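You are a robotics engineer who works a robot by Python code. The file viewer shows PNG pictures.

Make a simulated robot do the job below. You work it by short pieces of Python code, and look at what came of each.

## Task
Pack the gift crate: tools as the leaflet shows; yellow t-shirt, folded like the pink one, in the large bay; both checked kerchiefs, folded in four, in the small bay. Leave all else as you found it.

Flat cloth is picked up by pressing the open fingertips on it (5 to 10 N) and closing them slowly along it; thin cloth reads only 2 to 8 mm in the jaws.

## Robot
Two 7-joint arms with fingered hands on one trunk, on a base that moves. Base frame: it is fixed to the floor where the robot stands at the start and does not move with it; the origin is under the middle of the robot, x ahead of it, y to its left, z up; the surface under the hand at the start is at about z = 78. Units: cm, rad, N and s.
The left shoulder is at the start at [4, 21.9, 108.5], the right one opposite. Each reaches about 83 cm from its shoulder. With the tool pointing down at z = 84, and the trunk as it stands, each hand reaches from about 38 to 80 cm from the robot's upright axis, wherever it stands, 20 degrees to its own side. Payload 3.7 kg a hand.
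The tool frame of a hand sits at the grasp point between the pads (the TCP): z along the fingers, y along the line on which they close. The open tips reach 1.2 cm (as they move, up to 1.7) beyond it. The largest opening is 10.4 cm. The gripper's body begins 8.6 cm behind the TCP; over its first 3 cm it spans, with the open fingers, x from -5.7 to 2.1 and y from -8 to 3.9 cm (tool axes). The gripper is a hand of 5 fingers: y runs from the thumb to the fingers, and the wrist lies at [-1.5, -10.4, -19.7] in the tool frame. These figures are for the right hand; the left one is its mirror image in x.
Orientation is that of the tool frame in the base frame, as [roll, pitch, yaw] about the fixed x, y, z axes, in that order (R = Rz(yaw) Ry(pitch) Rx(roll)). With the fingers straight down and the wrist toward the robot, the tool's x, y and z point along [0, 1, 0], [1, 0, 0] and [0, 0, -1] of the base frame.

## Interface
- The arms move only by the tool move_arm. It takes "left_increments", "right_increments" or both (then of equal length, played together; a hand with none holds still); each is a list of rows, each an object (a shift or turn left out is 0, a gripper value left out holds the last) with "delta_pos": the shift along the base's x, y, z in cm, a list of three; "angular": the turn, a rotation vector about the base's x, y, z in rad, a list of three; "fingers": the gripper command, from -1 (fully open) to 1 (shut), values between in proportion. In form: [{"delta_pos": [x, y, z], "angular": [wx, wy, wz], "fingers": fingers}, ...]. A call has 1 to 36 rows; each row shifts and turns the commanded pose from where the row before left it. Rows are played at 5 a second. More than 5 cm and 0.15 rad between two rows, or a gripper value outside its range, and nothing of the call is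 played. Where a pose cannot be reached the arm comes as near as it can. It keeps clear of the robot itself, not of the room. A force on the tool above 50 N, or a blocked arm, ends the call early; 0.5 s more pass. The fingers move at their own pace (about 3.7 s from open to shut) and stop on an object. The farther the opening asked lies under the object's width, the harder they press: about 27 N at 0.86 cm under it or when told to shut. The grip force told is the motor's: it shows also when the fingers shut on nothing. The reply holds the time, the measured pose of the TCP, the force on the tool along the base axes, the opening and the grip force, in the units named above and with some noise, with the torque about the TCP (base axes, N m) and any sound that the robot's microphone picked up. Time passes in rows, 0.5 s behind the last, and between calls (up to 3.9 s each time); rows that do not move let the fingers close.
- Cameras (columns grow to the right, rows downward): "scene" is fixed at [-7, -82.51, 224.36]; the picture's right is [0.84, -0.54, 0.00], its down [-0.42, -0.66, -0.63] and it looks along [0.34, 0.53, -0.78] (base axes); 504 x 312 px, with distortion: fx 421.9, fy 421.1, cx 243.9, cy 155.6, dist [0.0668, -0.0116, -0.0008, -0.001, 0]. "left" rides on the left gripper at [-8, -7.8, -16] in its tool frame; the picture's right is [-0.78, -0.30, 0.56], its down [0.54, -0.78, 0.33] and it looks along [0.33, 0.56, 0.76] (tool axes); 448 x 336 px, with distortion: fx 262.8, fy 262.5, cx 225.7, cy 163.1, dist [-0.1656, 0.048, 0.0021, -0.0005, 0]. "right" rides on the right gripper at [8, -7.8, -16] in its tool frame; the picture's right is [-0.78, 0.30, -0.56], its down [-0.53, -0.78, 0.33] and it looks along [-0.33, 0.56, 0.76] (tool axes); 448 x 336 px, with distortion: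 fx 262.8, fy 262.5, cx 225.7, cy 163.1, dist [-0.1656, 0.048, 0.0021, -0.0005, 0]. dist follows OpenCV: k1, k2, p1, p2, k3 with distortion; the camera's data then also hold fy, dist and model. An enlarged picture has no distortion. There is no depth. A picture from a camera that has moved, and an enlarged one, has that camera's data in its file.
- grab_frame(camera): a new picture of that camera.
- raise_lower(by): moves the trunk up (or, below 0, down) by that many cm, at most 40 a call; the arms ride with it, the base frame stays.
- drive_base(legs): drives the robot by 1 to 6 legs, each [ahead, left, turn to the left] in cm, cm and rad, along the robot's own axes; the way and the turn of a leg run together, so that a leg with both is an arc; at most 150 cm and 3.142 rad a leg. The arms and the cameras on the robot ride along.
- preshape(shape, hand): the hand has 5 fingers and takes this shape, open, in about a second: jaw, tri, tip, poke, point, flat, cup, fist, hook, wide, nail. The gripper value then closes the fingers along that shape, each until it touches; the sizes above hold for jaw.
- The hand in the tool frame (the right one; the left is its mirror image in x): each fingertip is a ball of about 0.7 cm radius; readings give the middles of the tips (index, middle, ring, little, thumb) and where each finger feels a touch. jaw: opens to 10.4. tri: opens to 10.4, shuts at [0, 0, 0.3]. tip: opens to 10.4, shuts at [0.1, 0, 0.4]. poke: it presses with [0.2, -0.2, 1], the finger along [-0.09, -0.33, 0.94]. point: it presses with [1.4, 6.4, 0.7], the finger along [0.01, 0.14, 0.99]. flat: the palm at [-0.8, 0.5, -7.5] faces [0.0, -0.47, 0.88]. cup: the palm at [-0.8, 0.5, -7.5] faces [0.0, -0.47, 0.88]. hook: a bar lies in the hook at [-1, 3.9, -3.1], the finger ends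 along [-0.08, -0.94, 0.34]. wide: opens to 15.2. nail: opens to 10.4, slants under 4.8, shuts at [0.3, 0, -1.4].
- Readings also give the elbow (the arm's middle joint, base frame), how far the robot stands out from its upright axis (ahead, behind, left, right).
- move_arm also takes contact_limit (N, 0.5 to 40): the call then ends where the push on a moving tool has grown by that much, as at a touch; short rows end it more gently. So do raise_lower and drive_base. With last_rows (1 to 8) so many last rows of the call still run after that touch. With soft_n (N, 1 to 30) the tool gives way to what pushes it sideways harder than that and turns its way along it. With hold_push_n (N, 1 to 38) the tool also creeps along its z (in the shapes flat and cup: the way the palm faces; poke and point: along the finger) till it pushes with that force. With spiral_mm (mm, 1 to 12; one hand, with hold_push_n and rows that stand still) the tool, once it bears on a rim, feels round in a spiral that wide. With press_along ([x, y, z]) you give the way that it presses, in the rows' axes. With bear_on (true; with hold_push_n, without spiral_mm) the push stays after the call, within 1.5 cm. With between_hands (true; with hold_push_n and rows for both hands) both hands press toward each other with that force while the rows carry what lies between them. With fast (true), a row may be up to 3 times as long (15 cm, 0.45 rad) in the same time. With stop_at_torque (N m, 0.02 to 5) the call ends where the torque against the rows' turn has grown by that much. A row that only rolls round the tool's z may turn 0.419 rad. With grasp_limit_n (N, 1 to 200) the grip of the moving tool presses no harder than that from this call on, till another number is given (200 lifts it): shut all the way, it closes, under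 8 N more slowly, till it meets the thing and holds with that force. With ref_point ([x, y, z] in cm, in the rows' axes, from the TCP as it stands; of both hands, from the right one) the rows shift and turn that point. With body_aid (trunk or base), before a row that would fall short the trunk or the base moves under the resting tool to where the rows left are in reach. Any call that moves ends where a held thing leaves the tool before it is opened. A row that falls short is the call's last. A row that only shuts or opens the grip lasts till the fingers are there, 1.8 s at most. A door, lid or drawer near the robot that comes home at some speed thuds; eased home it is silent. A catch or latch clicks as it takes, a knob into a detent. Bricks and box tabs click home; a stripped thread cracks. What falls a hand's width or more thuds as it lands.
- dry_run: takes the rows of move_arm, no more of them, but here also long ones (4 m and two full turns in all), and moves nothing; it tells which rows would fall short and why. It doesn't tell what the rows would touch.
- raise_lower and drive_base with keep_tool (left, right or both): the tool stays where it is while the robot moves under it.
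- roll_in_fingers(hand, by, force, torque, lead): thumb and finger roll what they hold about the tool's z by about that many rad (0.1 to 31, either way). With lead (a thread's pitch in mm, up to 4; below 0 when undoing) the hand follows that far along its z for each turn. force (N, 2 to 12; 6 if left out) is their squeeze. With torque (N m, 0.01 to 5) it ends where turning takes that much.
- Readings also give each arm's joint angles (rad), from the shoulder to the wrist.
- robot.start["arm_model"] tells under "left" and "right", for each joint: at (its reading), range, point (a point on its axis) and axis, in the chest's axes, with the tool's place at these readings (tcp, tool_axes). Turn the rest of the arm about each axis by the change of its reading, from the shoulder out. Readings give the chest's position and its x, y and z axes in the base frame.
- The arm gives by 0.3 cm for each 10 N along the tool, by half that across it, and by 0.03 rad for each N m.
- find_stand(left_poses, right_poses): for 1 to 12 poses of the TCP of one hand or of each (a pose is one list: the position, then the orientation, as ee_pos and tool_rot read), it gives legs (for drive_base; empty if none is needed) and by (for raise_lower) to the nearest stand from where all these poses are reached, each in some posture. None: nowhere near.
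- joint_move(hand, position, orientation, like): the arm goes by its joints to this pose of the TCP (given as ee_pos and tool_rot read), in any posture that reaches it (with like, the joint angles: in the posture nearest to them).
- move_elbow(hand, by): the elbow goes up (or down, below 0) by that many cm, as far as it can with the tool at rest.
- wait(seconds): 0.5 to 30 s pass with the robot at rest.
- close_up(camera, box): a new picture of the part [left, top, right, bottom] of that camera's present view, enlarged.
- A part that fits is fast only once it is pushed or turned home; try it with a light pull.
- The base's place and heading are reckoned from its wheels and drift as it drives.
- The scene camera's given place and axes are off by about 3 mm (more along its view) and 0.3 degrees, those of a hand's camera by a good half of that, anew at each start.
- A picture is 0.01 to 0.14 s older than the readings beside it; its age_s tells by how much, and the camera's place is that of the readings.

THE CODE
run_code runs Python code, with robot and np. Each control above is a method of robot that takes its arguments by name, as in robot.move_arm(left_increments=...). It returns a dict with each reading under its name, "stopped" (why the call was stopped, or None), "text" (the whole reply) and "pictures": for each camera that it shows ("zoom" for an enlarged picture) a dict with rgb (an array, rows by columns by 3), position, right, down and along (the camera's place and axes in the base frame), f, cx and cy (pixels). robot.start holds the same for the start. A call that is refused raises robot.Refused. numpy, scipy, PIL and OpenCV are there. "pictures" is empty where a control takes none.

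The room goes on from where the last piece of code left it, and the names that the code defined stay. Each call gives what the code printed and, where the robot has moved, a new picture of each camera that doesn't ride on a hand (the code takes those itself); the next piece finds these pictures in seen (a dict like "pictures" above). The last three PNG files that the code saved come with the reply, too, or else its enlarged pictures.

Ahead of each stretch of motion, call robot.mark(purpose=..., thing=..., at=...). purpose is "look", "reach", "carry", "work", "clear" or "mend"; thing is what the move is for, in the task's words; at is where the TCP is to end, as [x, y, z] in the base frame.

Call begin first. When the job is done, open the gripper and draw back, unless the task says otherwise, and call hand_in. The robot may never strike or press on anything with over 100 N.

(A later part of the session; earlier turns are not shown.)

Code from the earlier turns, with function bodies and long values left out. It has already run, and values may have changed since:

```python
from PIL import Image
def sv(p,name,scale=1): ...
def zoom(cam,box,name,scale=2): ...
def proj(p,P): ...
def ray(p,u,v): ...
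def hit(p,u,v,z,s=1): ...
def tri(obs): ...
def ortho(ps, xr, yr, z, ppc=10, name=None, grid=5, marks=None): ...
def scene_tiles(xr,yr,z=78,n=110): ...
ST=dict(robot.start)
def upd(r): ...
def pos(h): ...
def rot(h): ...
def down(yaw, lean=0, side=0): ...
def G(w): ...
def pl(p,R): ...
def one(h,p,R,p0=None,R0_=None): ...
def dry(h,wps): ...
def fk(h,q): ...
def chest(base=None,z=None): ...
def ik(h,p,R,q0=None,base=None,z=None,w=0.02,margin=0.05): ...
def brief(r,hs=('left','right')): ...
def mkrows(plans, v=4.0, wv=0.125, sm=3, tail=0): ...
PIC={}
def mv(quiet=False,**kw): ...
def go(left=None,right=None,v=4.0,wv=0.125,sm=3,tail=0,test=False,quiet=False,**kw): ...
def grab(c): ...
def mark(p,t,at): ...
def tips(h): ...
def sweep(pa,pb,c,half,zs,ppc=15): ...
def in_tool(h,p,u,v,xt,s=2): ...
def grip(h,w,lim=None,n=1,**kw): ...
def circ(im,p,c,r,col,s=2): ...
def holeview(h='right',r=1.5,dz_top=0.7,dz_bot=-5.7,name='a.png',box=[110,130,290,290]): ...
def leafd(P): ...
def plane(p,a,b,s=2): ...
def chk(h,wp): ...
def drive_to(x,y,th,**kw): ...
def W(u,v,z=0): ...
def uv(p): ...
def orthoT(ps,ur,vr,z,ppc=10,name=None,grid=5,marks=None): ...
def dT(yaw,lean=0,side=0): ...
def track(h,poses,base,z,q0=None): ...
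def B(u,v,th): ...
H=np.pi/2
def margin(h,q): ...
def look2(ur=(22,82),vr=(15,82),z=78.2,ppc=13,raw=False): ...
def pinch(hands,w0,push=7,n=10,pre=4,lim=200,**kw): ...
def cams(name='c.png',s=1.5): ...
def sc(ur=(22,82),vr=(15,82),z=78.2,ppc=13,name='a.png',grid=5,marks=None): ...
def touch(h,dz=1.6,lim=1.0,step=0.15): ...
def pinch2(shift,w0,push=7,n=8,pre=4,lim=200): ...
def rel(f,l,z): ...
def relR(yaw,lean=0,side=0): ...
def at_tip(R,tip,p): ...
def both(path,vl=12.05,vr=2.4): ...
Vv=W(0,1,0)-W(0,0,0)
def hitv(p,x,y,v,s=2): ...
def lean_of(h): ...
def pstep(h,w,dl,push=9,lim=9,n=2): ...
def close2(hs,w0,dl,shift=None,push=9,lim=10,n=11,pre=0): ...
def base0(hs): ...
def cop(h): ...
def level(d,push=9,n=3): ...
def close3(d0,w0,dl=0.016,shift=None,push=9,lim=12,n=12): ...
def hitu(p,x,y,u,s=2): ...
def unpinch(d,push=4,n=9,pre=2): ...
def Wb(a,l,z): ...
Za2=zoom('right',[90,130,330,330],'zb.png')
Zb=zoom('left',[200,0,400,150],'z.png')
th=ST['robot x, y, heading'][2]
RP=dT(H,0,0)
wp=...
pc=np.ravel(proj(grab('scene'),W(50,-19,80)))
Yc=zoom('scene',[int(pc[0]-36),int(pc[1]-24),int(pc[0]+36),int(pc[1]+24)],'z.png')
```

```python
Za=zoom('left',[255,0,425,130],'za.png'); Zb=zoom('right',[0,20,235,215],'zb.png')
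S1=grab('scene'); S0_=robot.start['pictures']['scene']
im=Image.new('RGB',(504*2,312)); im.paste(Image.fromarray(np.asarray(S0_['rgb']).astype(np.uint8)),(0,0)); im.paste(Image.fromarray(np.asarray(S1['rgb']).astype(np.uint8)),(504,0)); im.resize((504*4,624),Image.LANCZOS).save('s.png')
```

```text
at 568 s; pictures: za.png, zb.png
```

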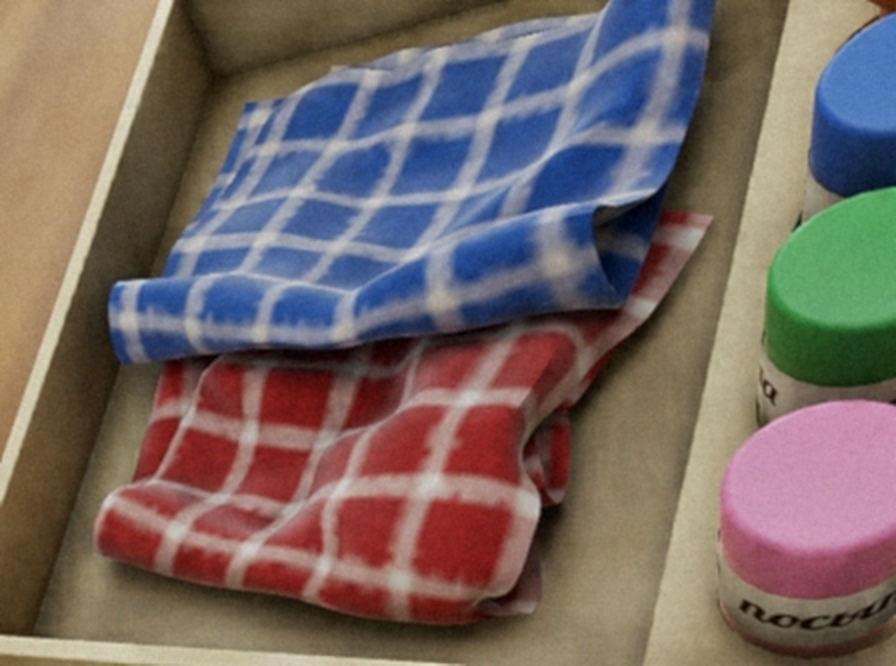

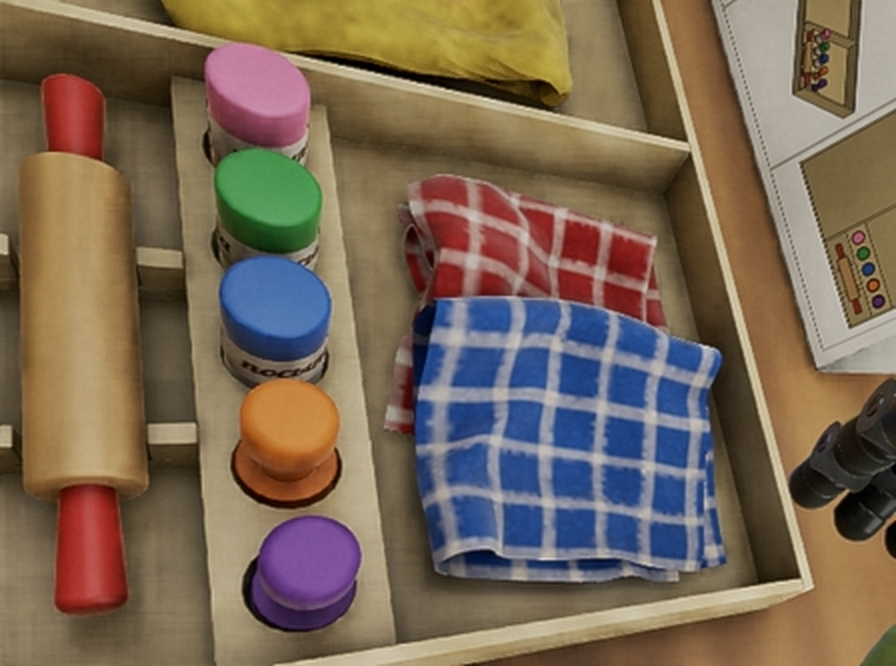

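```python
for k,(a,b) in {'foldNear':((597,210),(437,299)),'foldFar':((115,283),(718,349)),'tailFar':((245,103),(725,565)),'redcorner':((712,215),(385,430)),'redfoldFar':((103,497),(655,238))}.items():
    X,res=tri([(Za,*a,2),(Zb,*b,2)]); print(k,uv(X),res)
for k,(a,b) in {'foldNear':((597,210),(292,300)),'foldFar':((115,283),(628,103))}.items():
    X,res=tri([(Za,*a,2),(Yc,*b,2)]); print(k,'L+scene',uv(X),res)
im.resize((504*3,468),Image.LANCZOS).save('s2.png')
```

```text
foldNear [ 44.2  -16.18  83.94] [0.44 0.44]
foldFar [ 57.47 -17.21  83.13] [0.41 0.41]
tailFar [ 57.21 -27.53  79.57] [0.4 0.4]
redcorner [ 42.59 -19.78  79.23] [0.44 0.44]
redfoldFar [ 56.06 -10.17  82.05] [0.36 0.36]
foldNear L+scene [ 43.73 -16.05  83.94] [0.03 0.03]
foldFar L+scene [ 56.87 -16.98  83.12] [0.07 0.07]
at 568 s; pictures: s2.png
```

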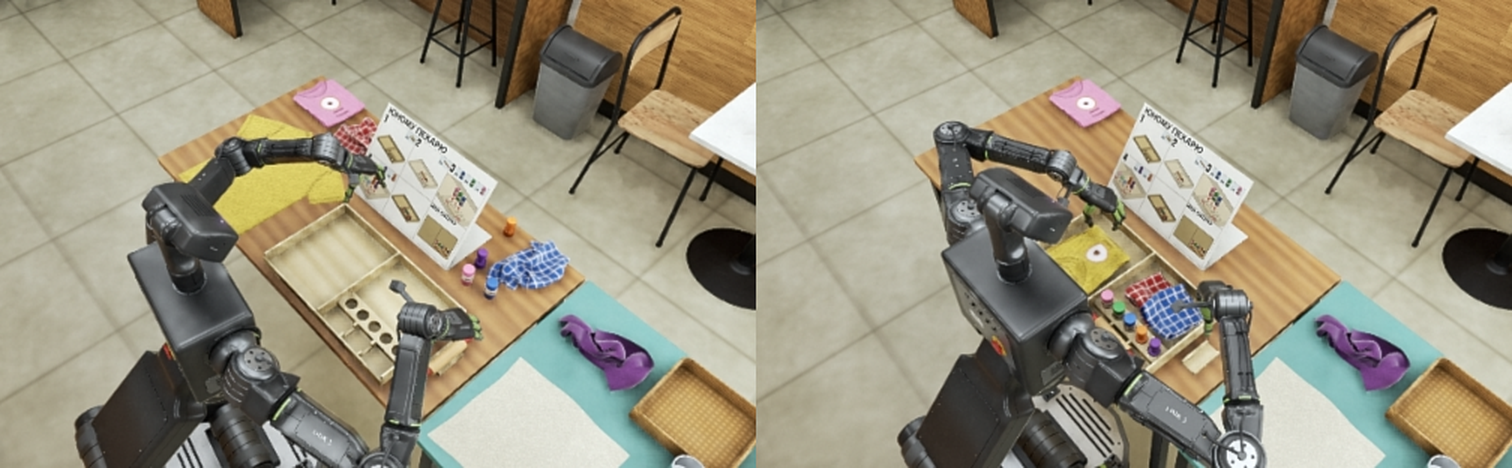

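```python
mark('work','both checked kerchiefs',W(50.3,-25.6,80.2))
RA=dT(-0.7,0.02,0.06); RD=dT(0.7,0.02,-0.06)
wpL=[(W(50,-9,89),RA,1.6),(W(50,-11.4,84),RA,1.6,2)]; wpR=[(W(50.3,-25,89),RD,1.6),(W(50.3,-24.3,84),RD,1.6,2)]
go(left=wpL,right=wpR,test=True)
go(left=wpL,right=wpR,tail=3)
cams()
for h in('left','right'): print([uv(t) for t in tips(h)])
orthoT([PIC['left']],(40,62),(-32,-2),81.5,26,'a.png',2); orthoT([PIC['right']],(40,62),(-32,-2),80.2,26,'b.png',2)
```

```text
9 rows: every row is in reach
left fingertips at the last pose, as now bent (base frame): [[53.5, -6.8, 83.6], [54.4, -5.3, 83.7], [55.2, -4.0, 84.2], [56.2, -2.8, 85.5], [48.4, -2.7, 83.6]]
right fingertips at the last pose, as now bent (base frame): [[55.9, -13.4, 83.6], [57.1, -14.6, 83.7], [58.4, -15.6, 84.2], [59.2, -16.7, 85.7], [49.9, -20.9, 83.6]]
t=570.4 stop=None
 l p=[51.1, -4.61, 83.94] rot=[3.126, -0.064, 1.012] F=[-1.0, 0.0, 0.1] w=1.57 gf=0.1 q=[1.16, 0.51, -1.54, 2.14, 0.61, -1.26, 0.96] el=[37.01, 30.3, 102.89]
 r p=[53.18, -17.36, 83.97] rot=[3.122, 0.064, 2.402] F=[0.4, 0.2, -0.1] w=1.4 gf=0.2 q=[0.84, 0.99, -1.16, 2.29, 0.74, -1.11, 0.57] el=[37.71, -53.6, 102.1]
  left joints allow a turn about the tool's z of: [3.84, -1.92] | right joints allow a turn about the tool's z of: [1.047, -3.84]
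  base [12.02, -9.44, 0.148] chest z 114.2
[array([ 50.8 , -12.87,  83.5 ]), array([ 51.96, -11.48,  83.65]), array([ 52.96, -10.39,  84.21]), array([54.07, -9.32, 85.34]), array([ 48.81, -10.46,  83.59])]
[array([ 51.15, -22.98,  83.54]), array([ 52.2 , -24.2 ,  83.62]), array([ 53.37, -25.46,  84.14]), array([ 54.4 , -26.36,  85.47]), array([ 49.14, -25.43,  83.68])]
at 570 s; pictures: scene, c.png, a.png, b.png
```

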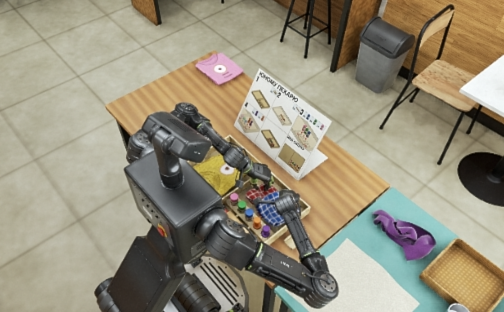

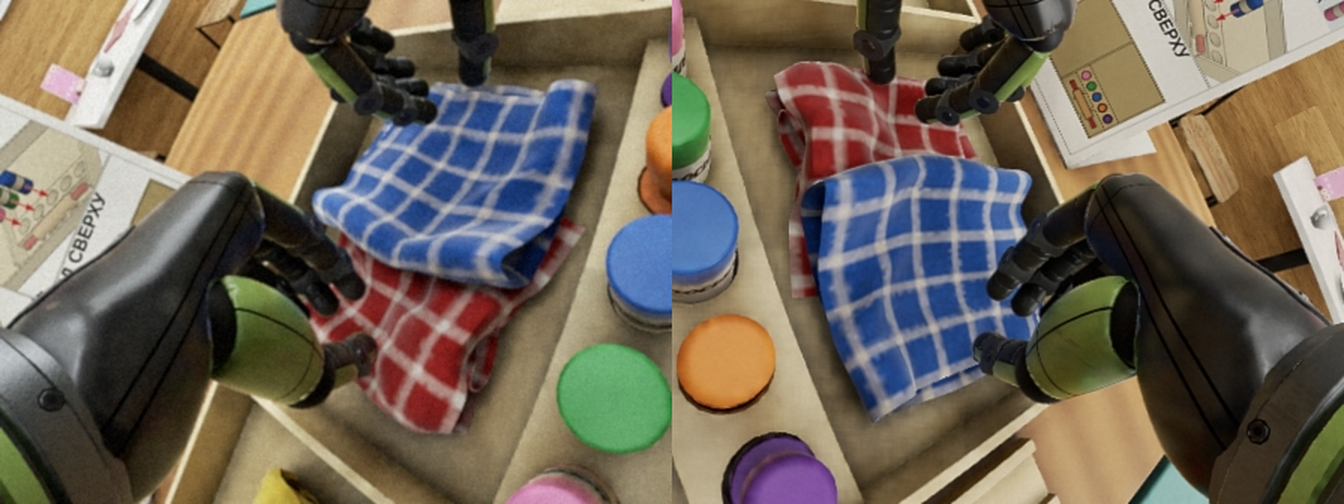

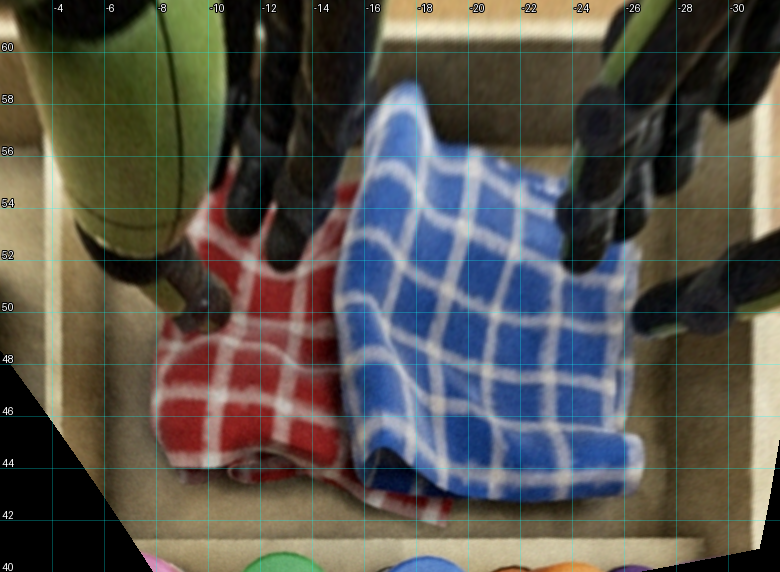

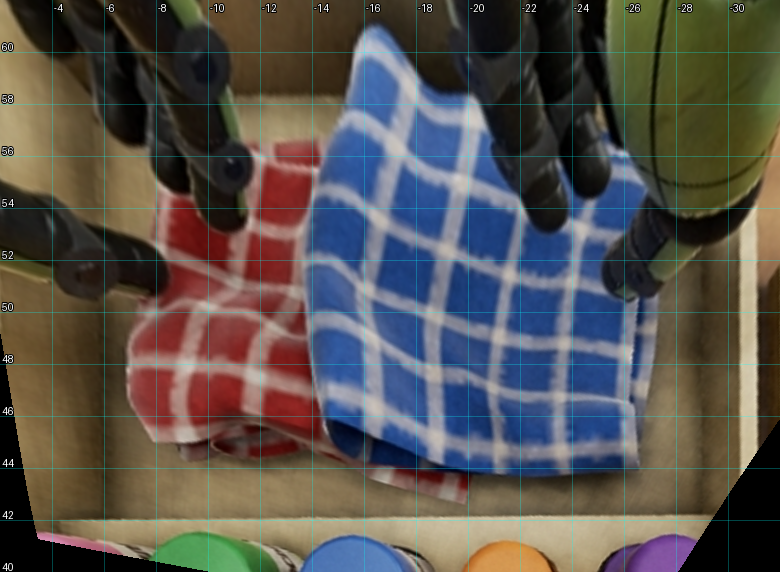

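```python
go(left=[(W(50,-10.9,80.9),RA,1.6,1.2)],right=[(W(50.3,-24.2,80.6),RD,1.6,1.2)],sm=1,quiet=True)
n=6; z_=[{'delta_pos':[0,0,0]}]
r=mv(left_increments=z_*3+[{'delta_pos':[float(x) for x in 2.5*Vv/n]}]*n+z_,right_increments=z_*3+[{'delta_pos':[float(x) for x in -1.7*Vv/n]}]*n+z_,hold_push_n=4)
for h in('left','right'): print(uv(pos(h)),tips(h)[:,2])
cams()
```

```text
t=574.3 stop=None
 l p=[50.68, -1.63, 80.22] rot=[3.112, -0.054, 1.002] F=[-0.8, -1.0, 3.5] w=1.61 gf=0.0 q=[1.08, 0.62, -1.57, 2.13, 0.52, -1.13, 0.92] el=[33.89, 33.0, 101.51]
 r p=[53.26, -18.62, 80.5] rot=[3.122, 0.052, 2.404] F=[0.2, 1.5, 4.7] w=1.54 gf=0.1 q=[0.76, 1.02, -1.18, 2.23, 0.68, -0.99, 0.54] el=[36.09, -54.4, 101.49]
  left joints allow a turn about the tool's z of: [3.84, -1.047] | right joints allow a turn about the tool's z of: [1.222, -3.84]
  base [12.02, -9.44, 0.148] chest z 114.2
[50.   -8.44 80.22] [79.81 79.94 80.48 81.6  79.85]
[ 50.27 -25.62  80.5 ] [80.08 80.13 80.64 81.95 80.21]
at 574 s; pictures: scene, c.png
```

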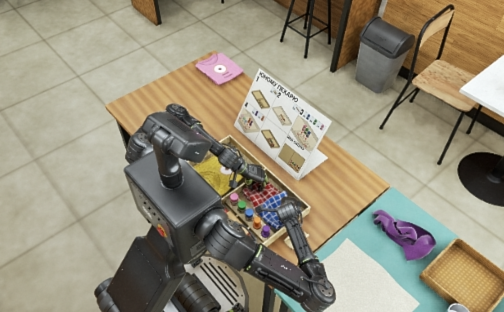

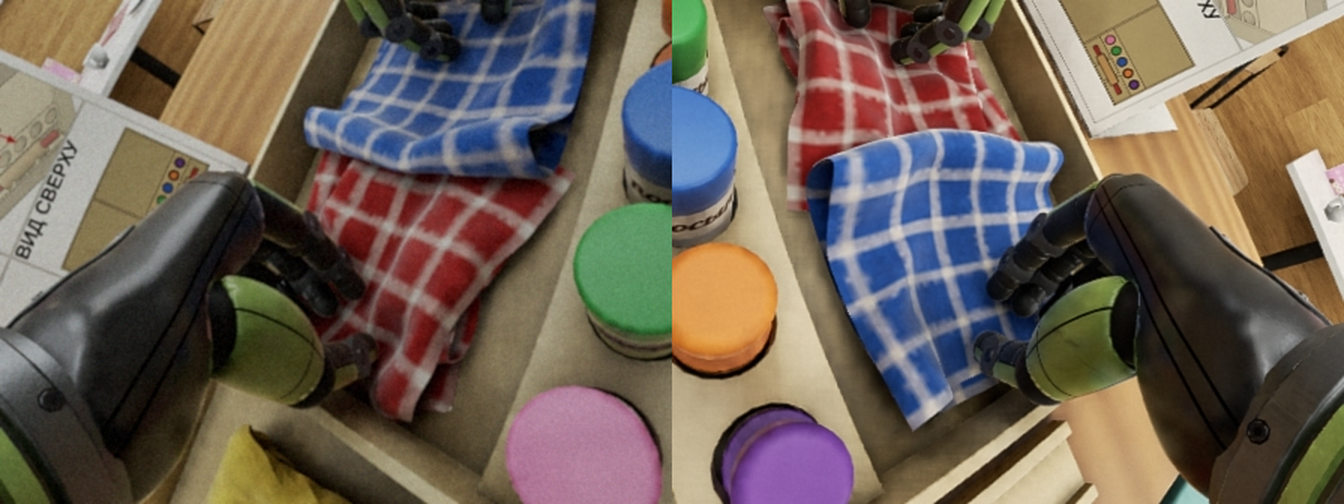

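```python
mark('clear','both checked kerchiefs',W(46,-33,99))
wpL=[(W(50,-8.6,87),RA,1.6,2),(W(46,6,99),dT(-0.7),10.4)]; wpR=[(W(50.3,-25.5,87),RD,1.6,2),(W(46,-33,99),dT(0.8),10.4)]
go(left=wpL,right=wpR,test=True)
r=go(left=wpL,right=wpR,tail=8)
cams()
pc=np.ravel(proj(grab('scene'),W(48,-17,80)))
Yc=zoom('scene',[int(pc[0]-36),int(pc[1]-24),int(pc[0]+36),int(pc[1]+24)],'z.png')
orthoT([PIC['right']],(28,66),(-36,4),80.8,20,'a.png',5)
```

```text
11 rows: every row is in reach
left fingertips at the last pose, as now bent (base frame): [[45.7, 10.9, 98.5], [46.6, 12.4, 98.5], [47.6, 13.7, 98.9], [48.6, 14.9, 100.1], [43.4, 13.1, 98.6]]
right fingertips at the last pose, as now bent (base frame): [[50.5, -25.2, 98.4], [51.8, -26.2, 98.5], [53.3, -27.1, 98.8], [54.5, -27.8, 100.1], [49.1, -28.0, 98.6]]
t=578.2 stop=None
 l p=[44.76, 12.22, 98.87] rot=[-3.136, 0.0, 1.01] F=[-0.4, 0.6, 0.0] w=10.32 gf=0.0 q=[1.43, 1.22, -1.22, 2.44, 1.38, -1.19, 0.55] el=[21.41, 43.39, 113.19]
 r p=[50.0, -26.72, 98.89] rot=[-3.136, 0.007, 2.505] F=[0.3, 0.3, -0.2] w=10.39 gf=0.0 q=[1.08, 1.42, -0.86, 2.38, 1.57, -1.15, 0.18] el=[30.21, -60.4, 112.48]
  left joints allow a turn about the tool's z of: [3.665, -0.175] | right joints allow a turn about the tool's z of: [0.349, -3.491]
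  base [12.02, -9.44, 0.148] chest z 114.2
at 578 s; pictures: scene, c.png, z.png, a.png
```

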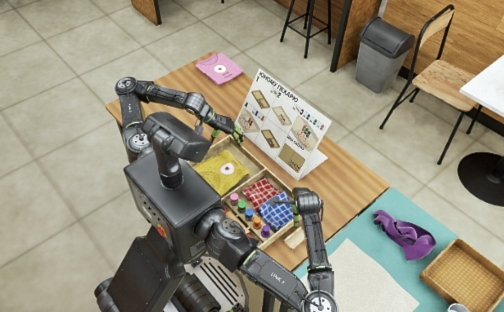

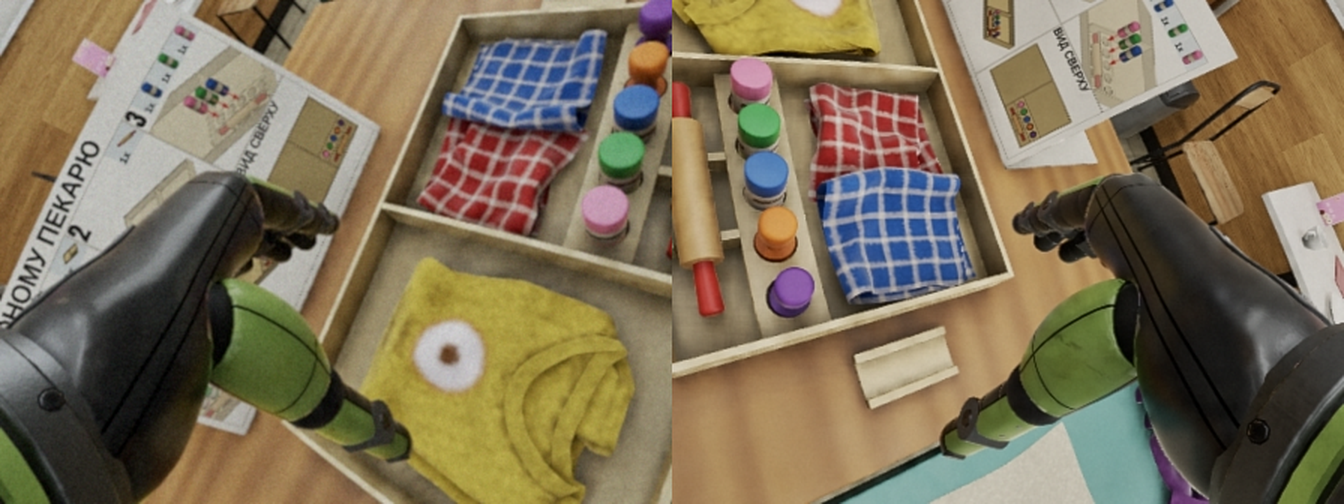

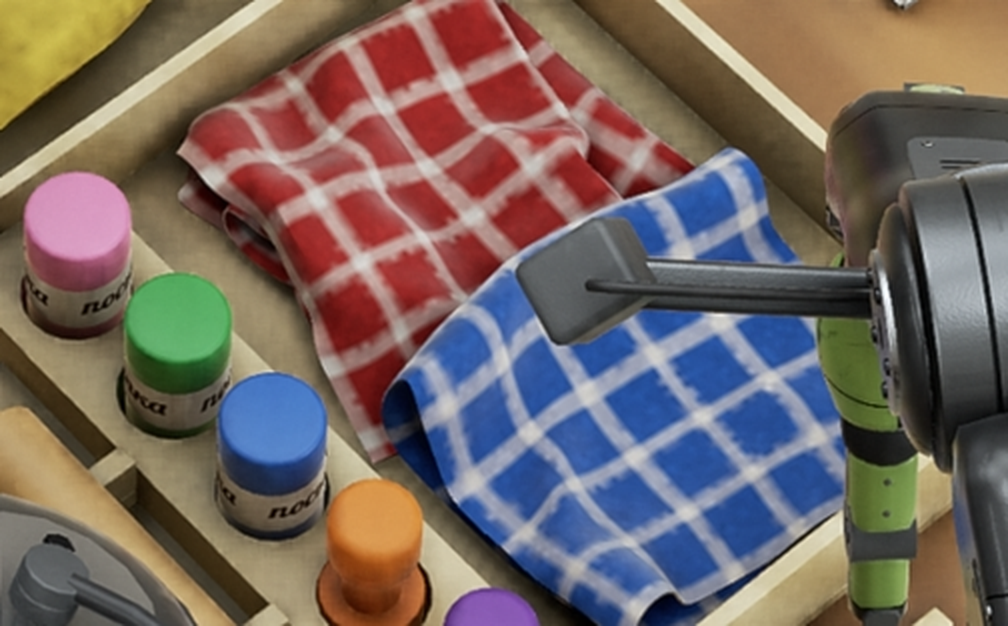

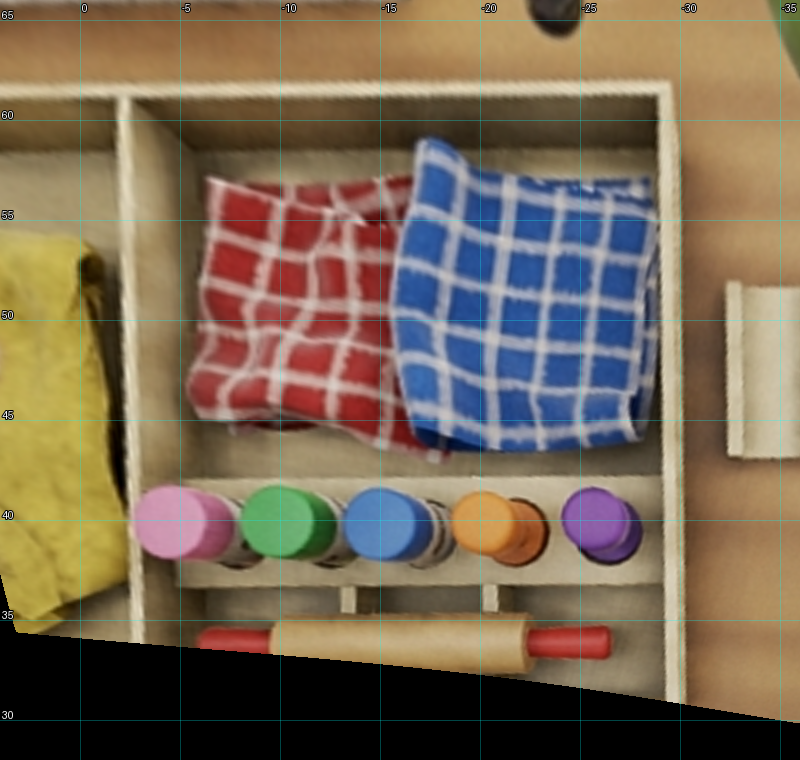

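```python
Za=zoom('left',[265,5,448,170],'za.png'); Zb=zoom('right',[0,30,235,235],'zb.png')
pl=np.ravel(proj(grab('scene'),W(70,-7,84)))
Zl2=zoom('scene',[int(pl[0]-22),int(pl[1]-20),int(pl[0]+22),int(pl[1]+16)],'z.png')
```

```text
at 578 s; pictures: za.png, zb.png, z.png
```

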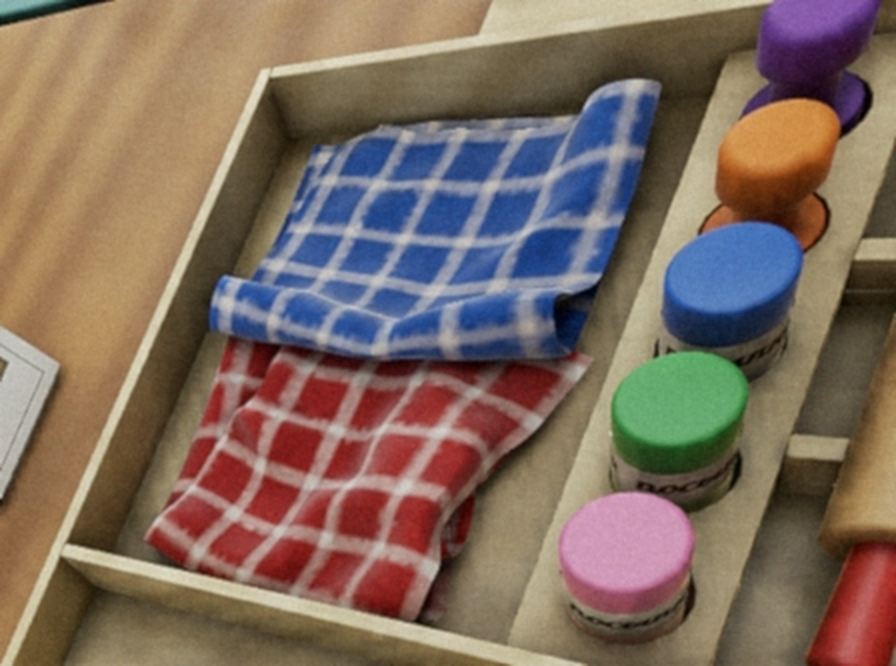

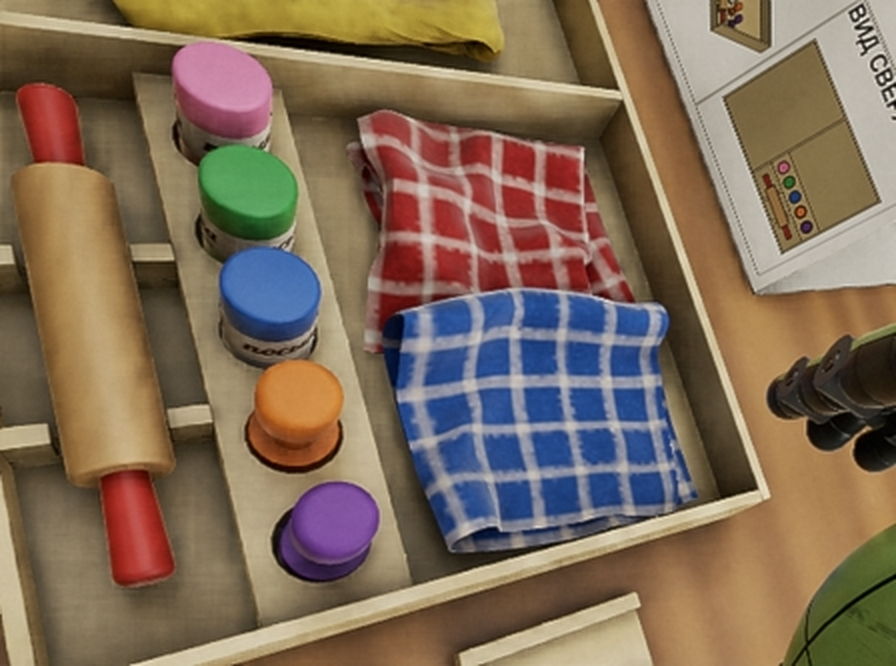

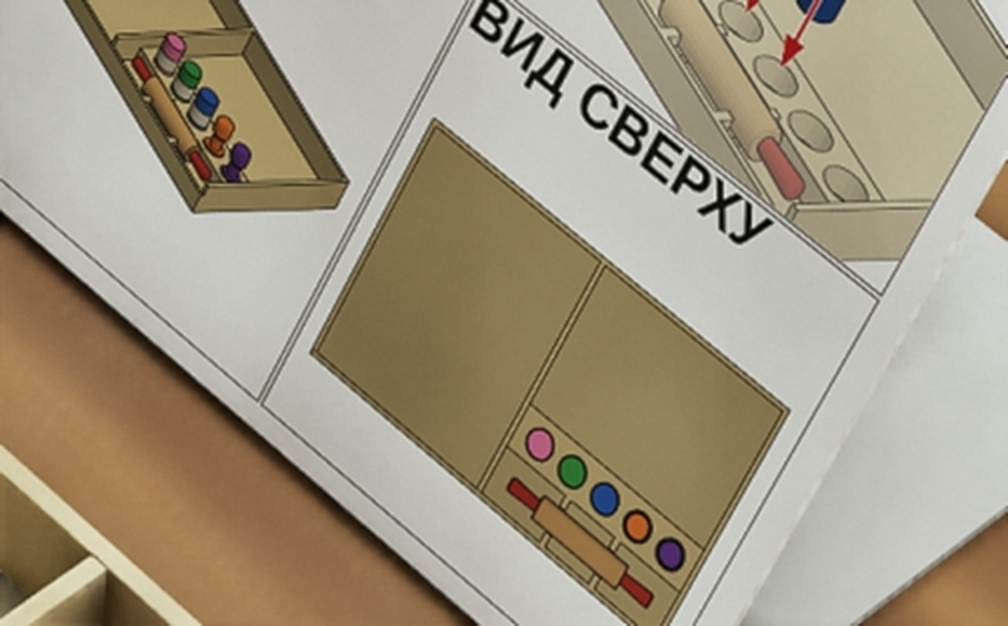

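```python
for k,(a,b) in {'foldNear':((556,293),(402,314)),'foldFar':((220,279),(666,312)),'rim divider':((64,547),(622,96)),'rim corner':((262,70),(768,498))}.items():
    X,res=tri([(Za,*a,2),(Zb,*b,2)]); print(k,uv(X),res)
```

```text
foldNear [ 43.62 -17.86  83.07] [0.38 0.38]
foldFar [ 56.98 -18.58  83.03] [0.41 0.41]
rim divider [58.79 -4.74 83.25] [0.4 0.4]
rim corner [ 59.37 -29.9   83.19] [0.39 0.39]
at 578 s; pictures: none, as the robot has not moved
```

Request:
hand_in()

```text
Handed in.
```

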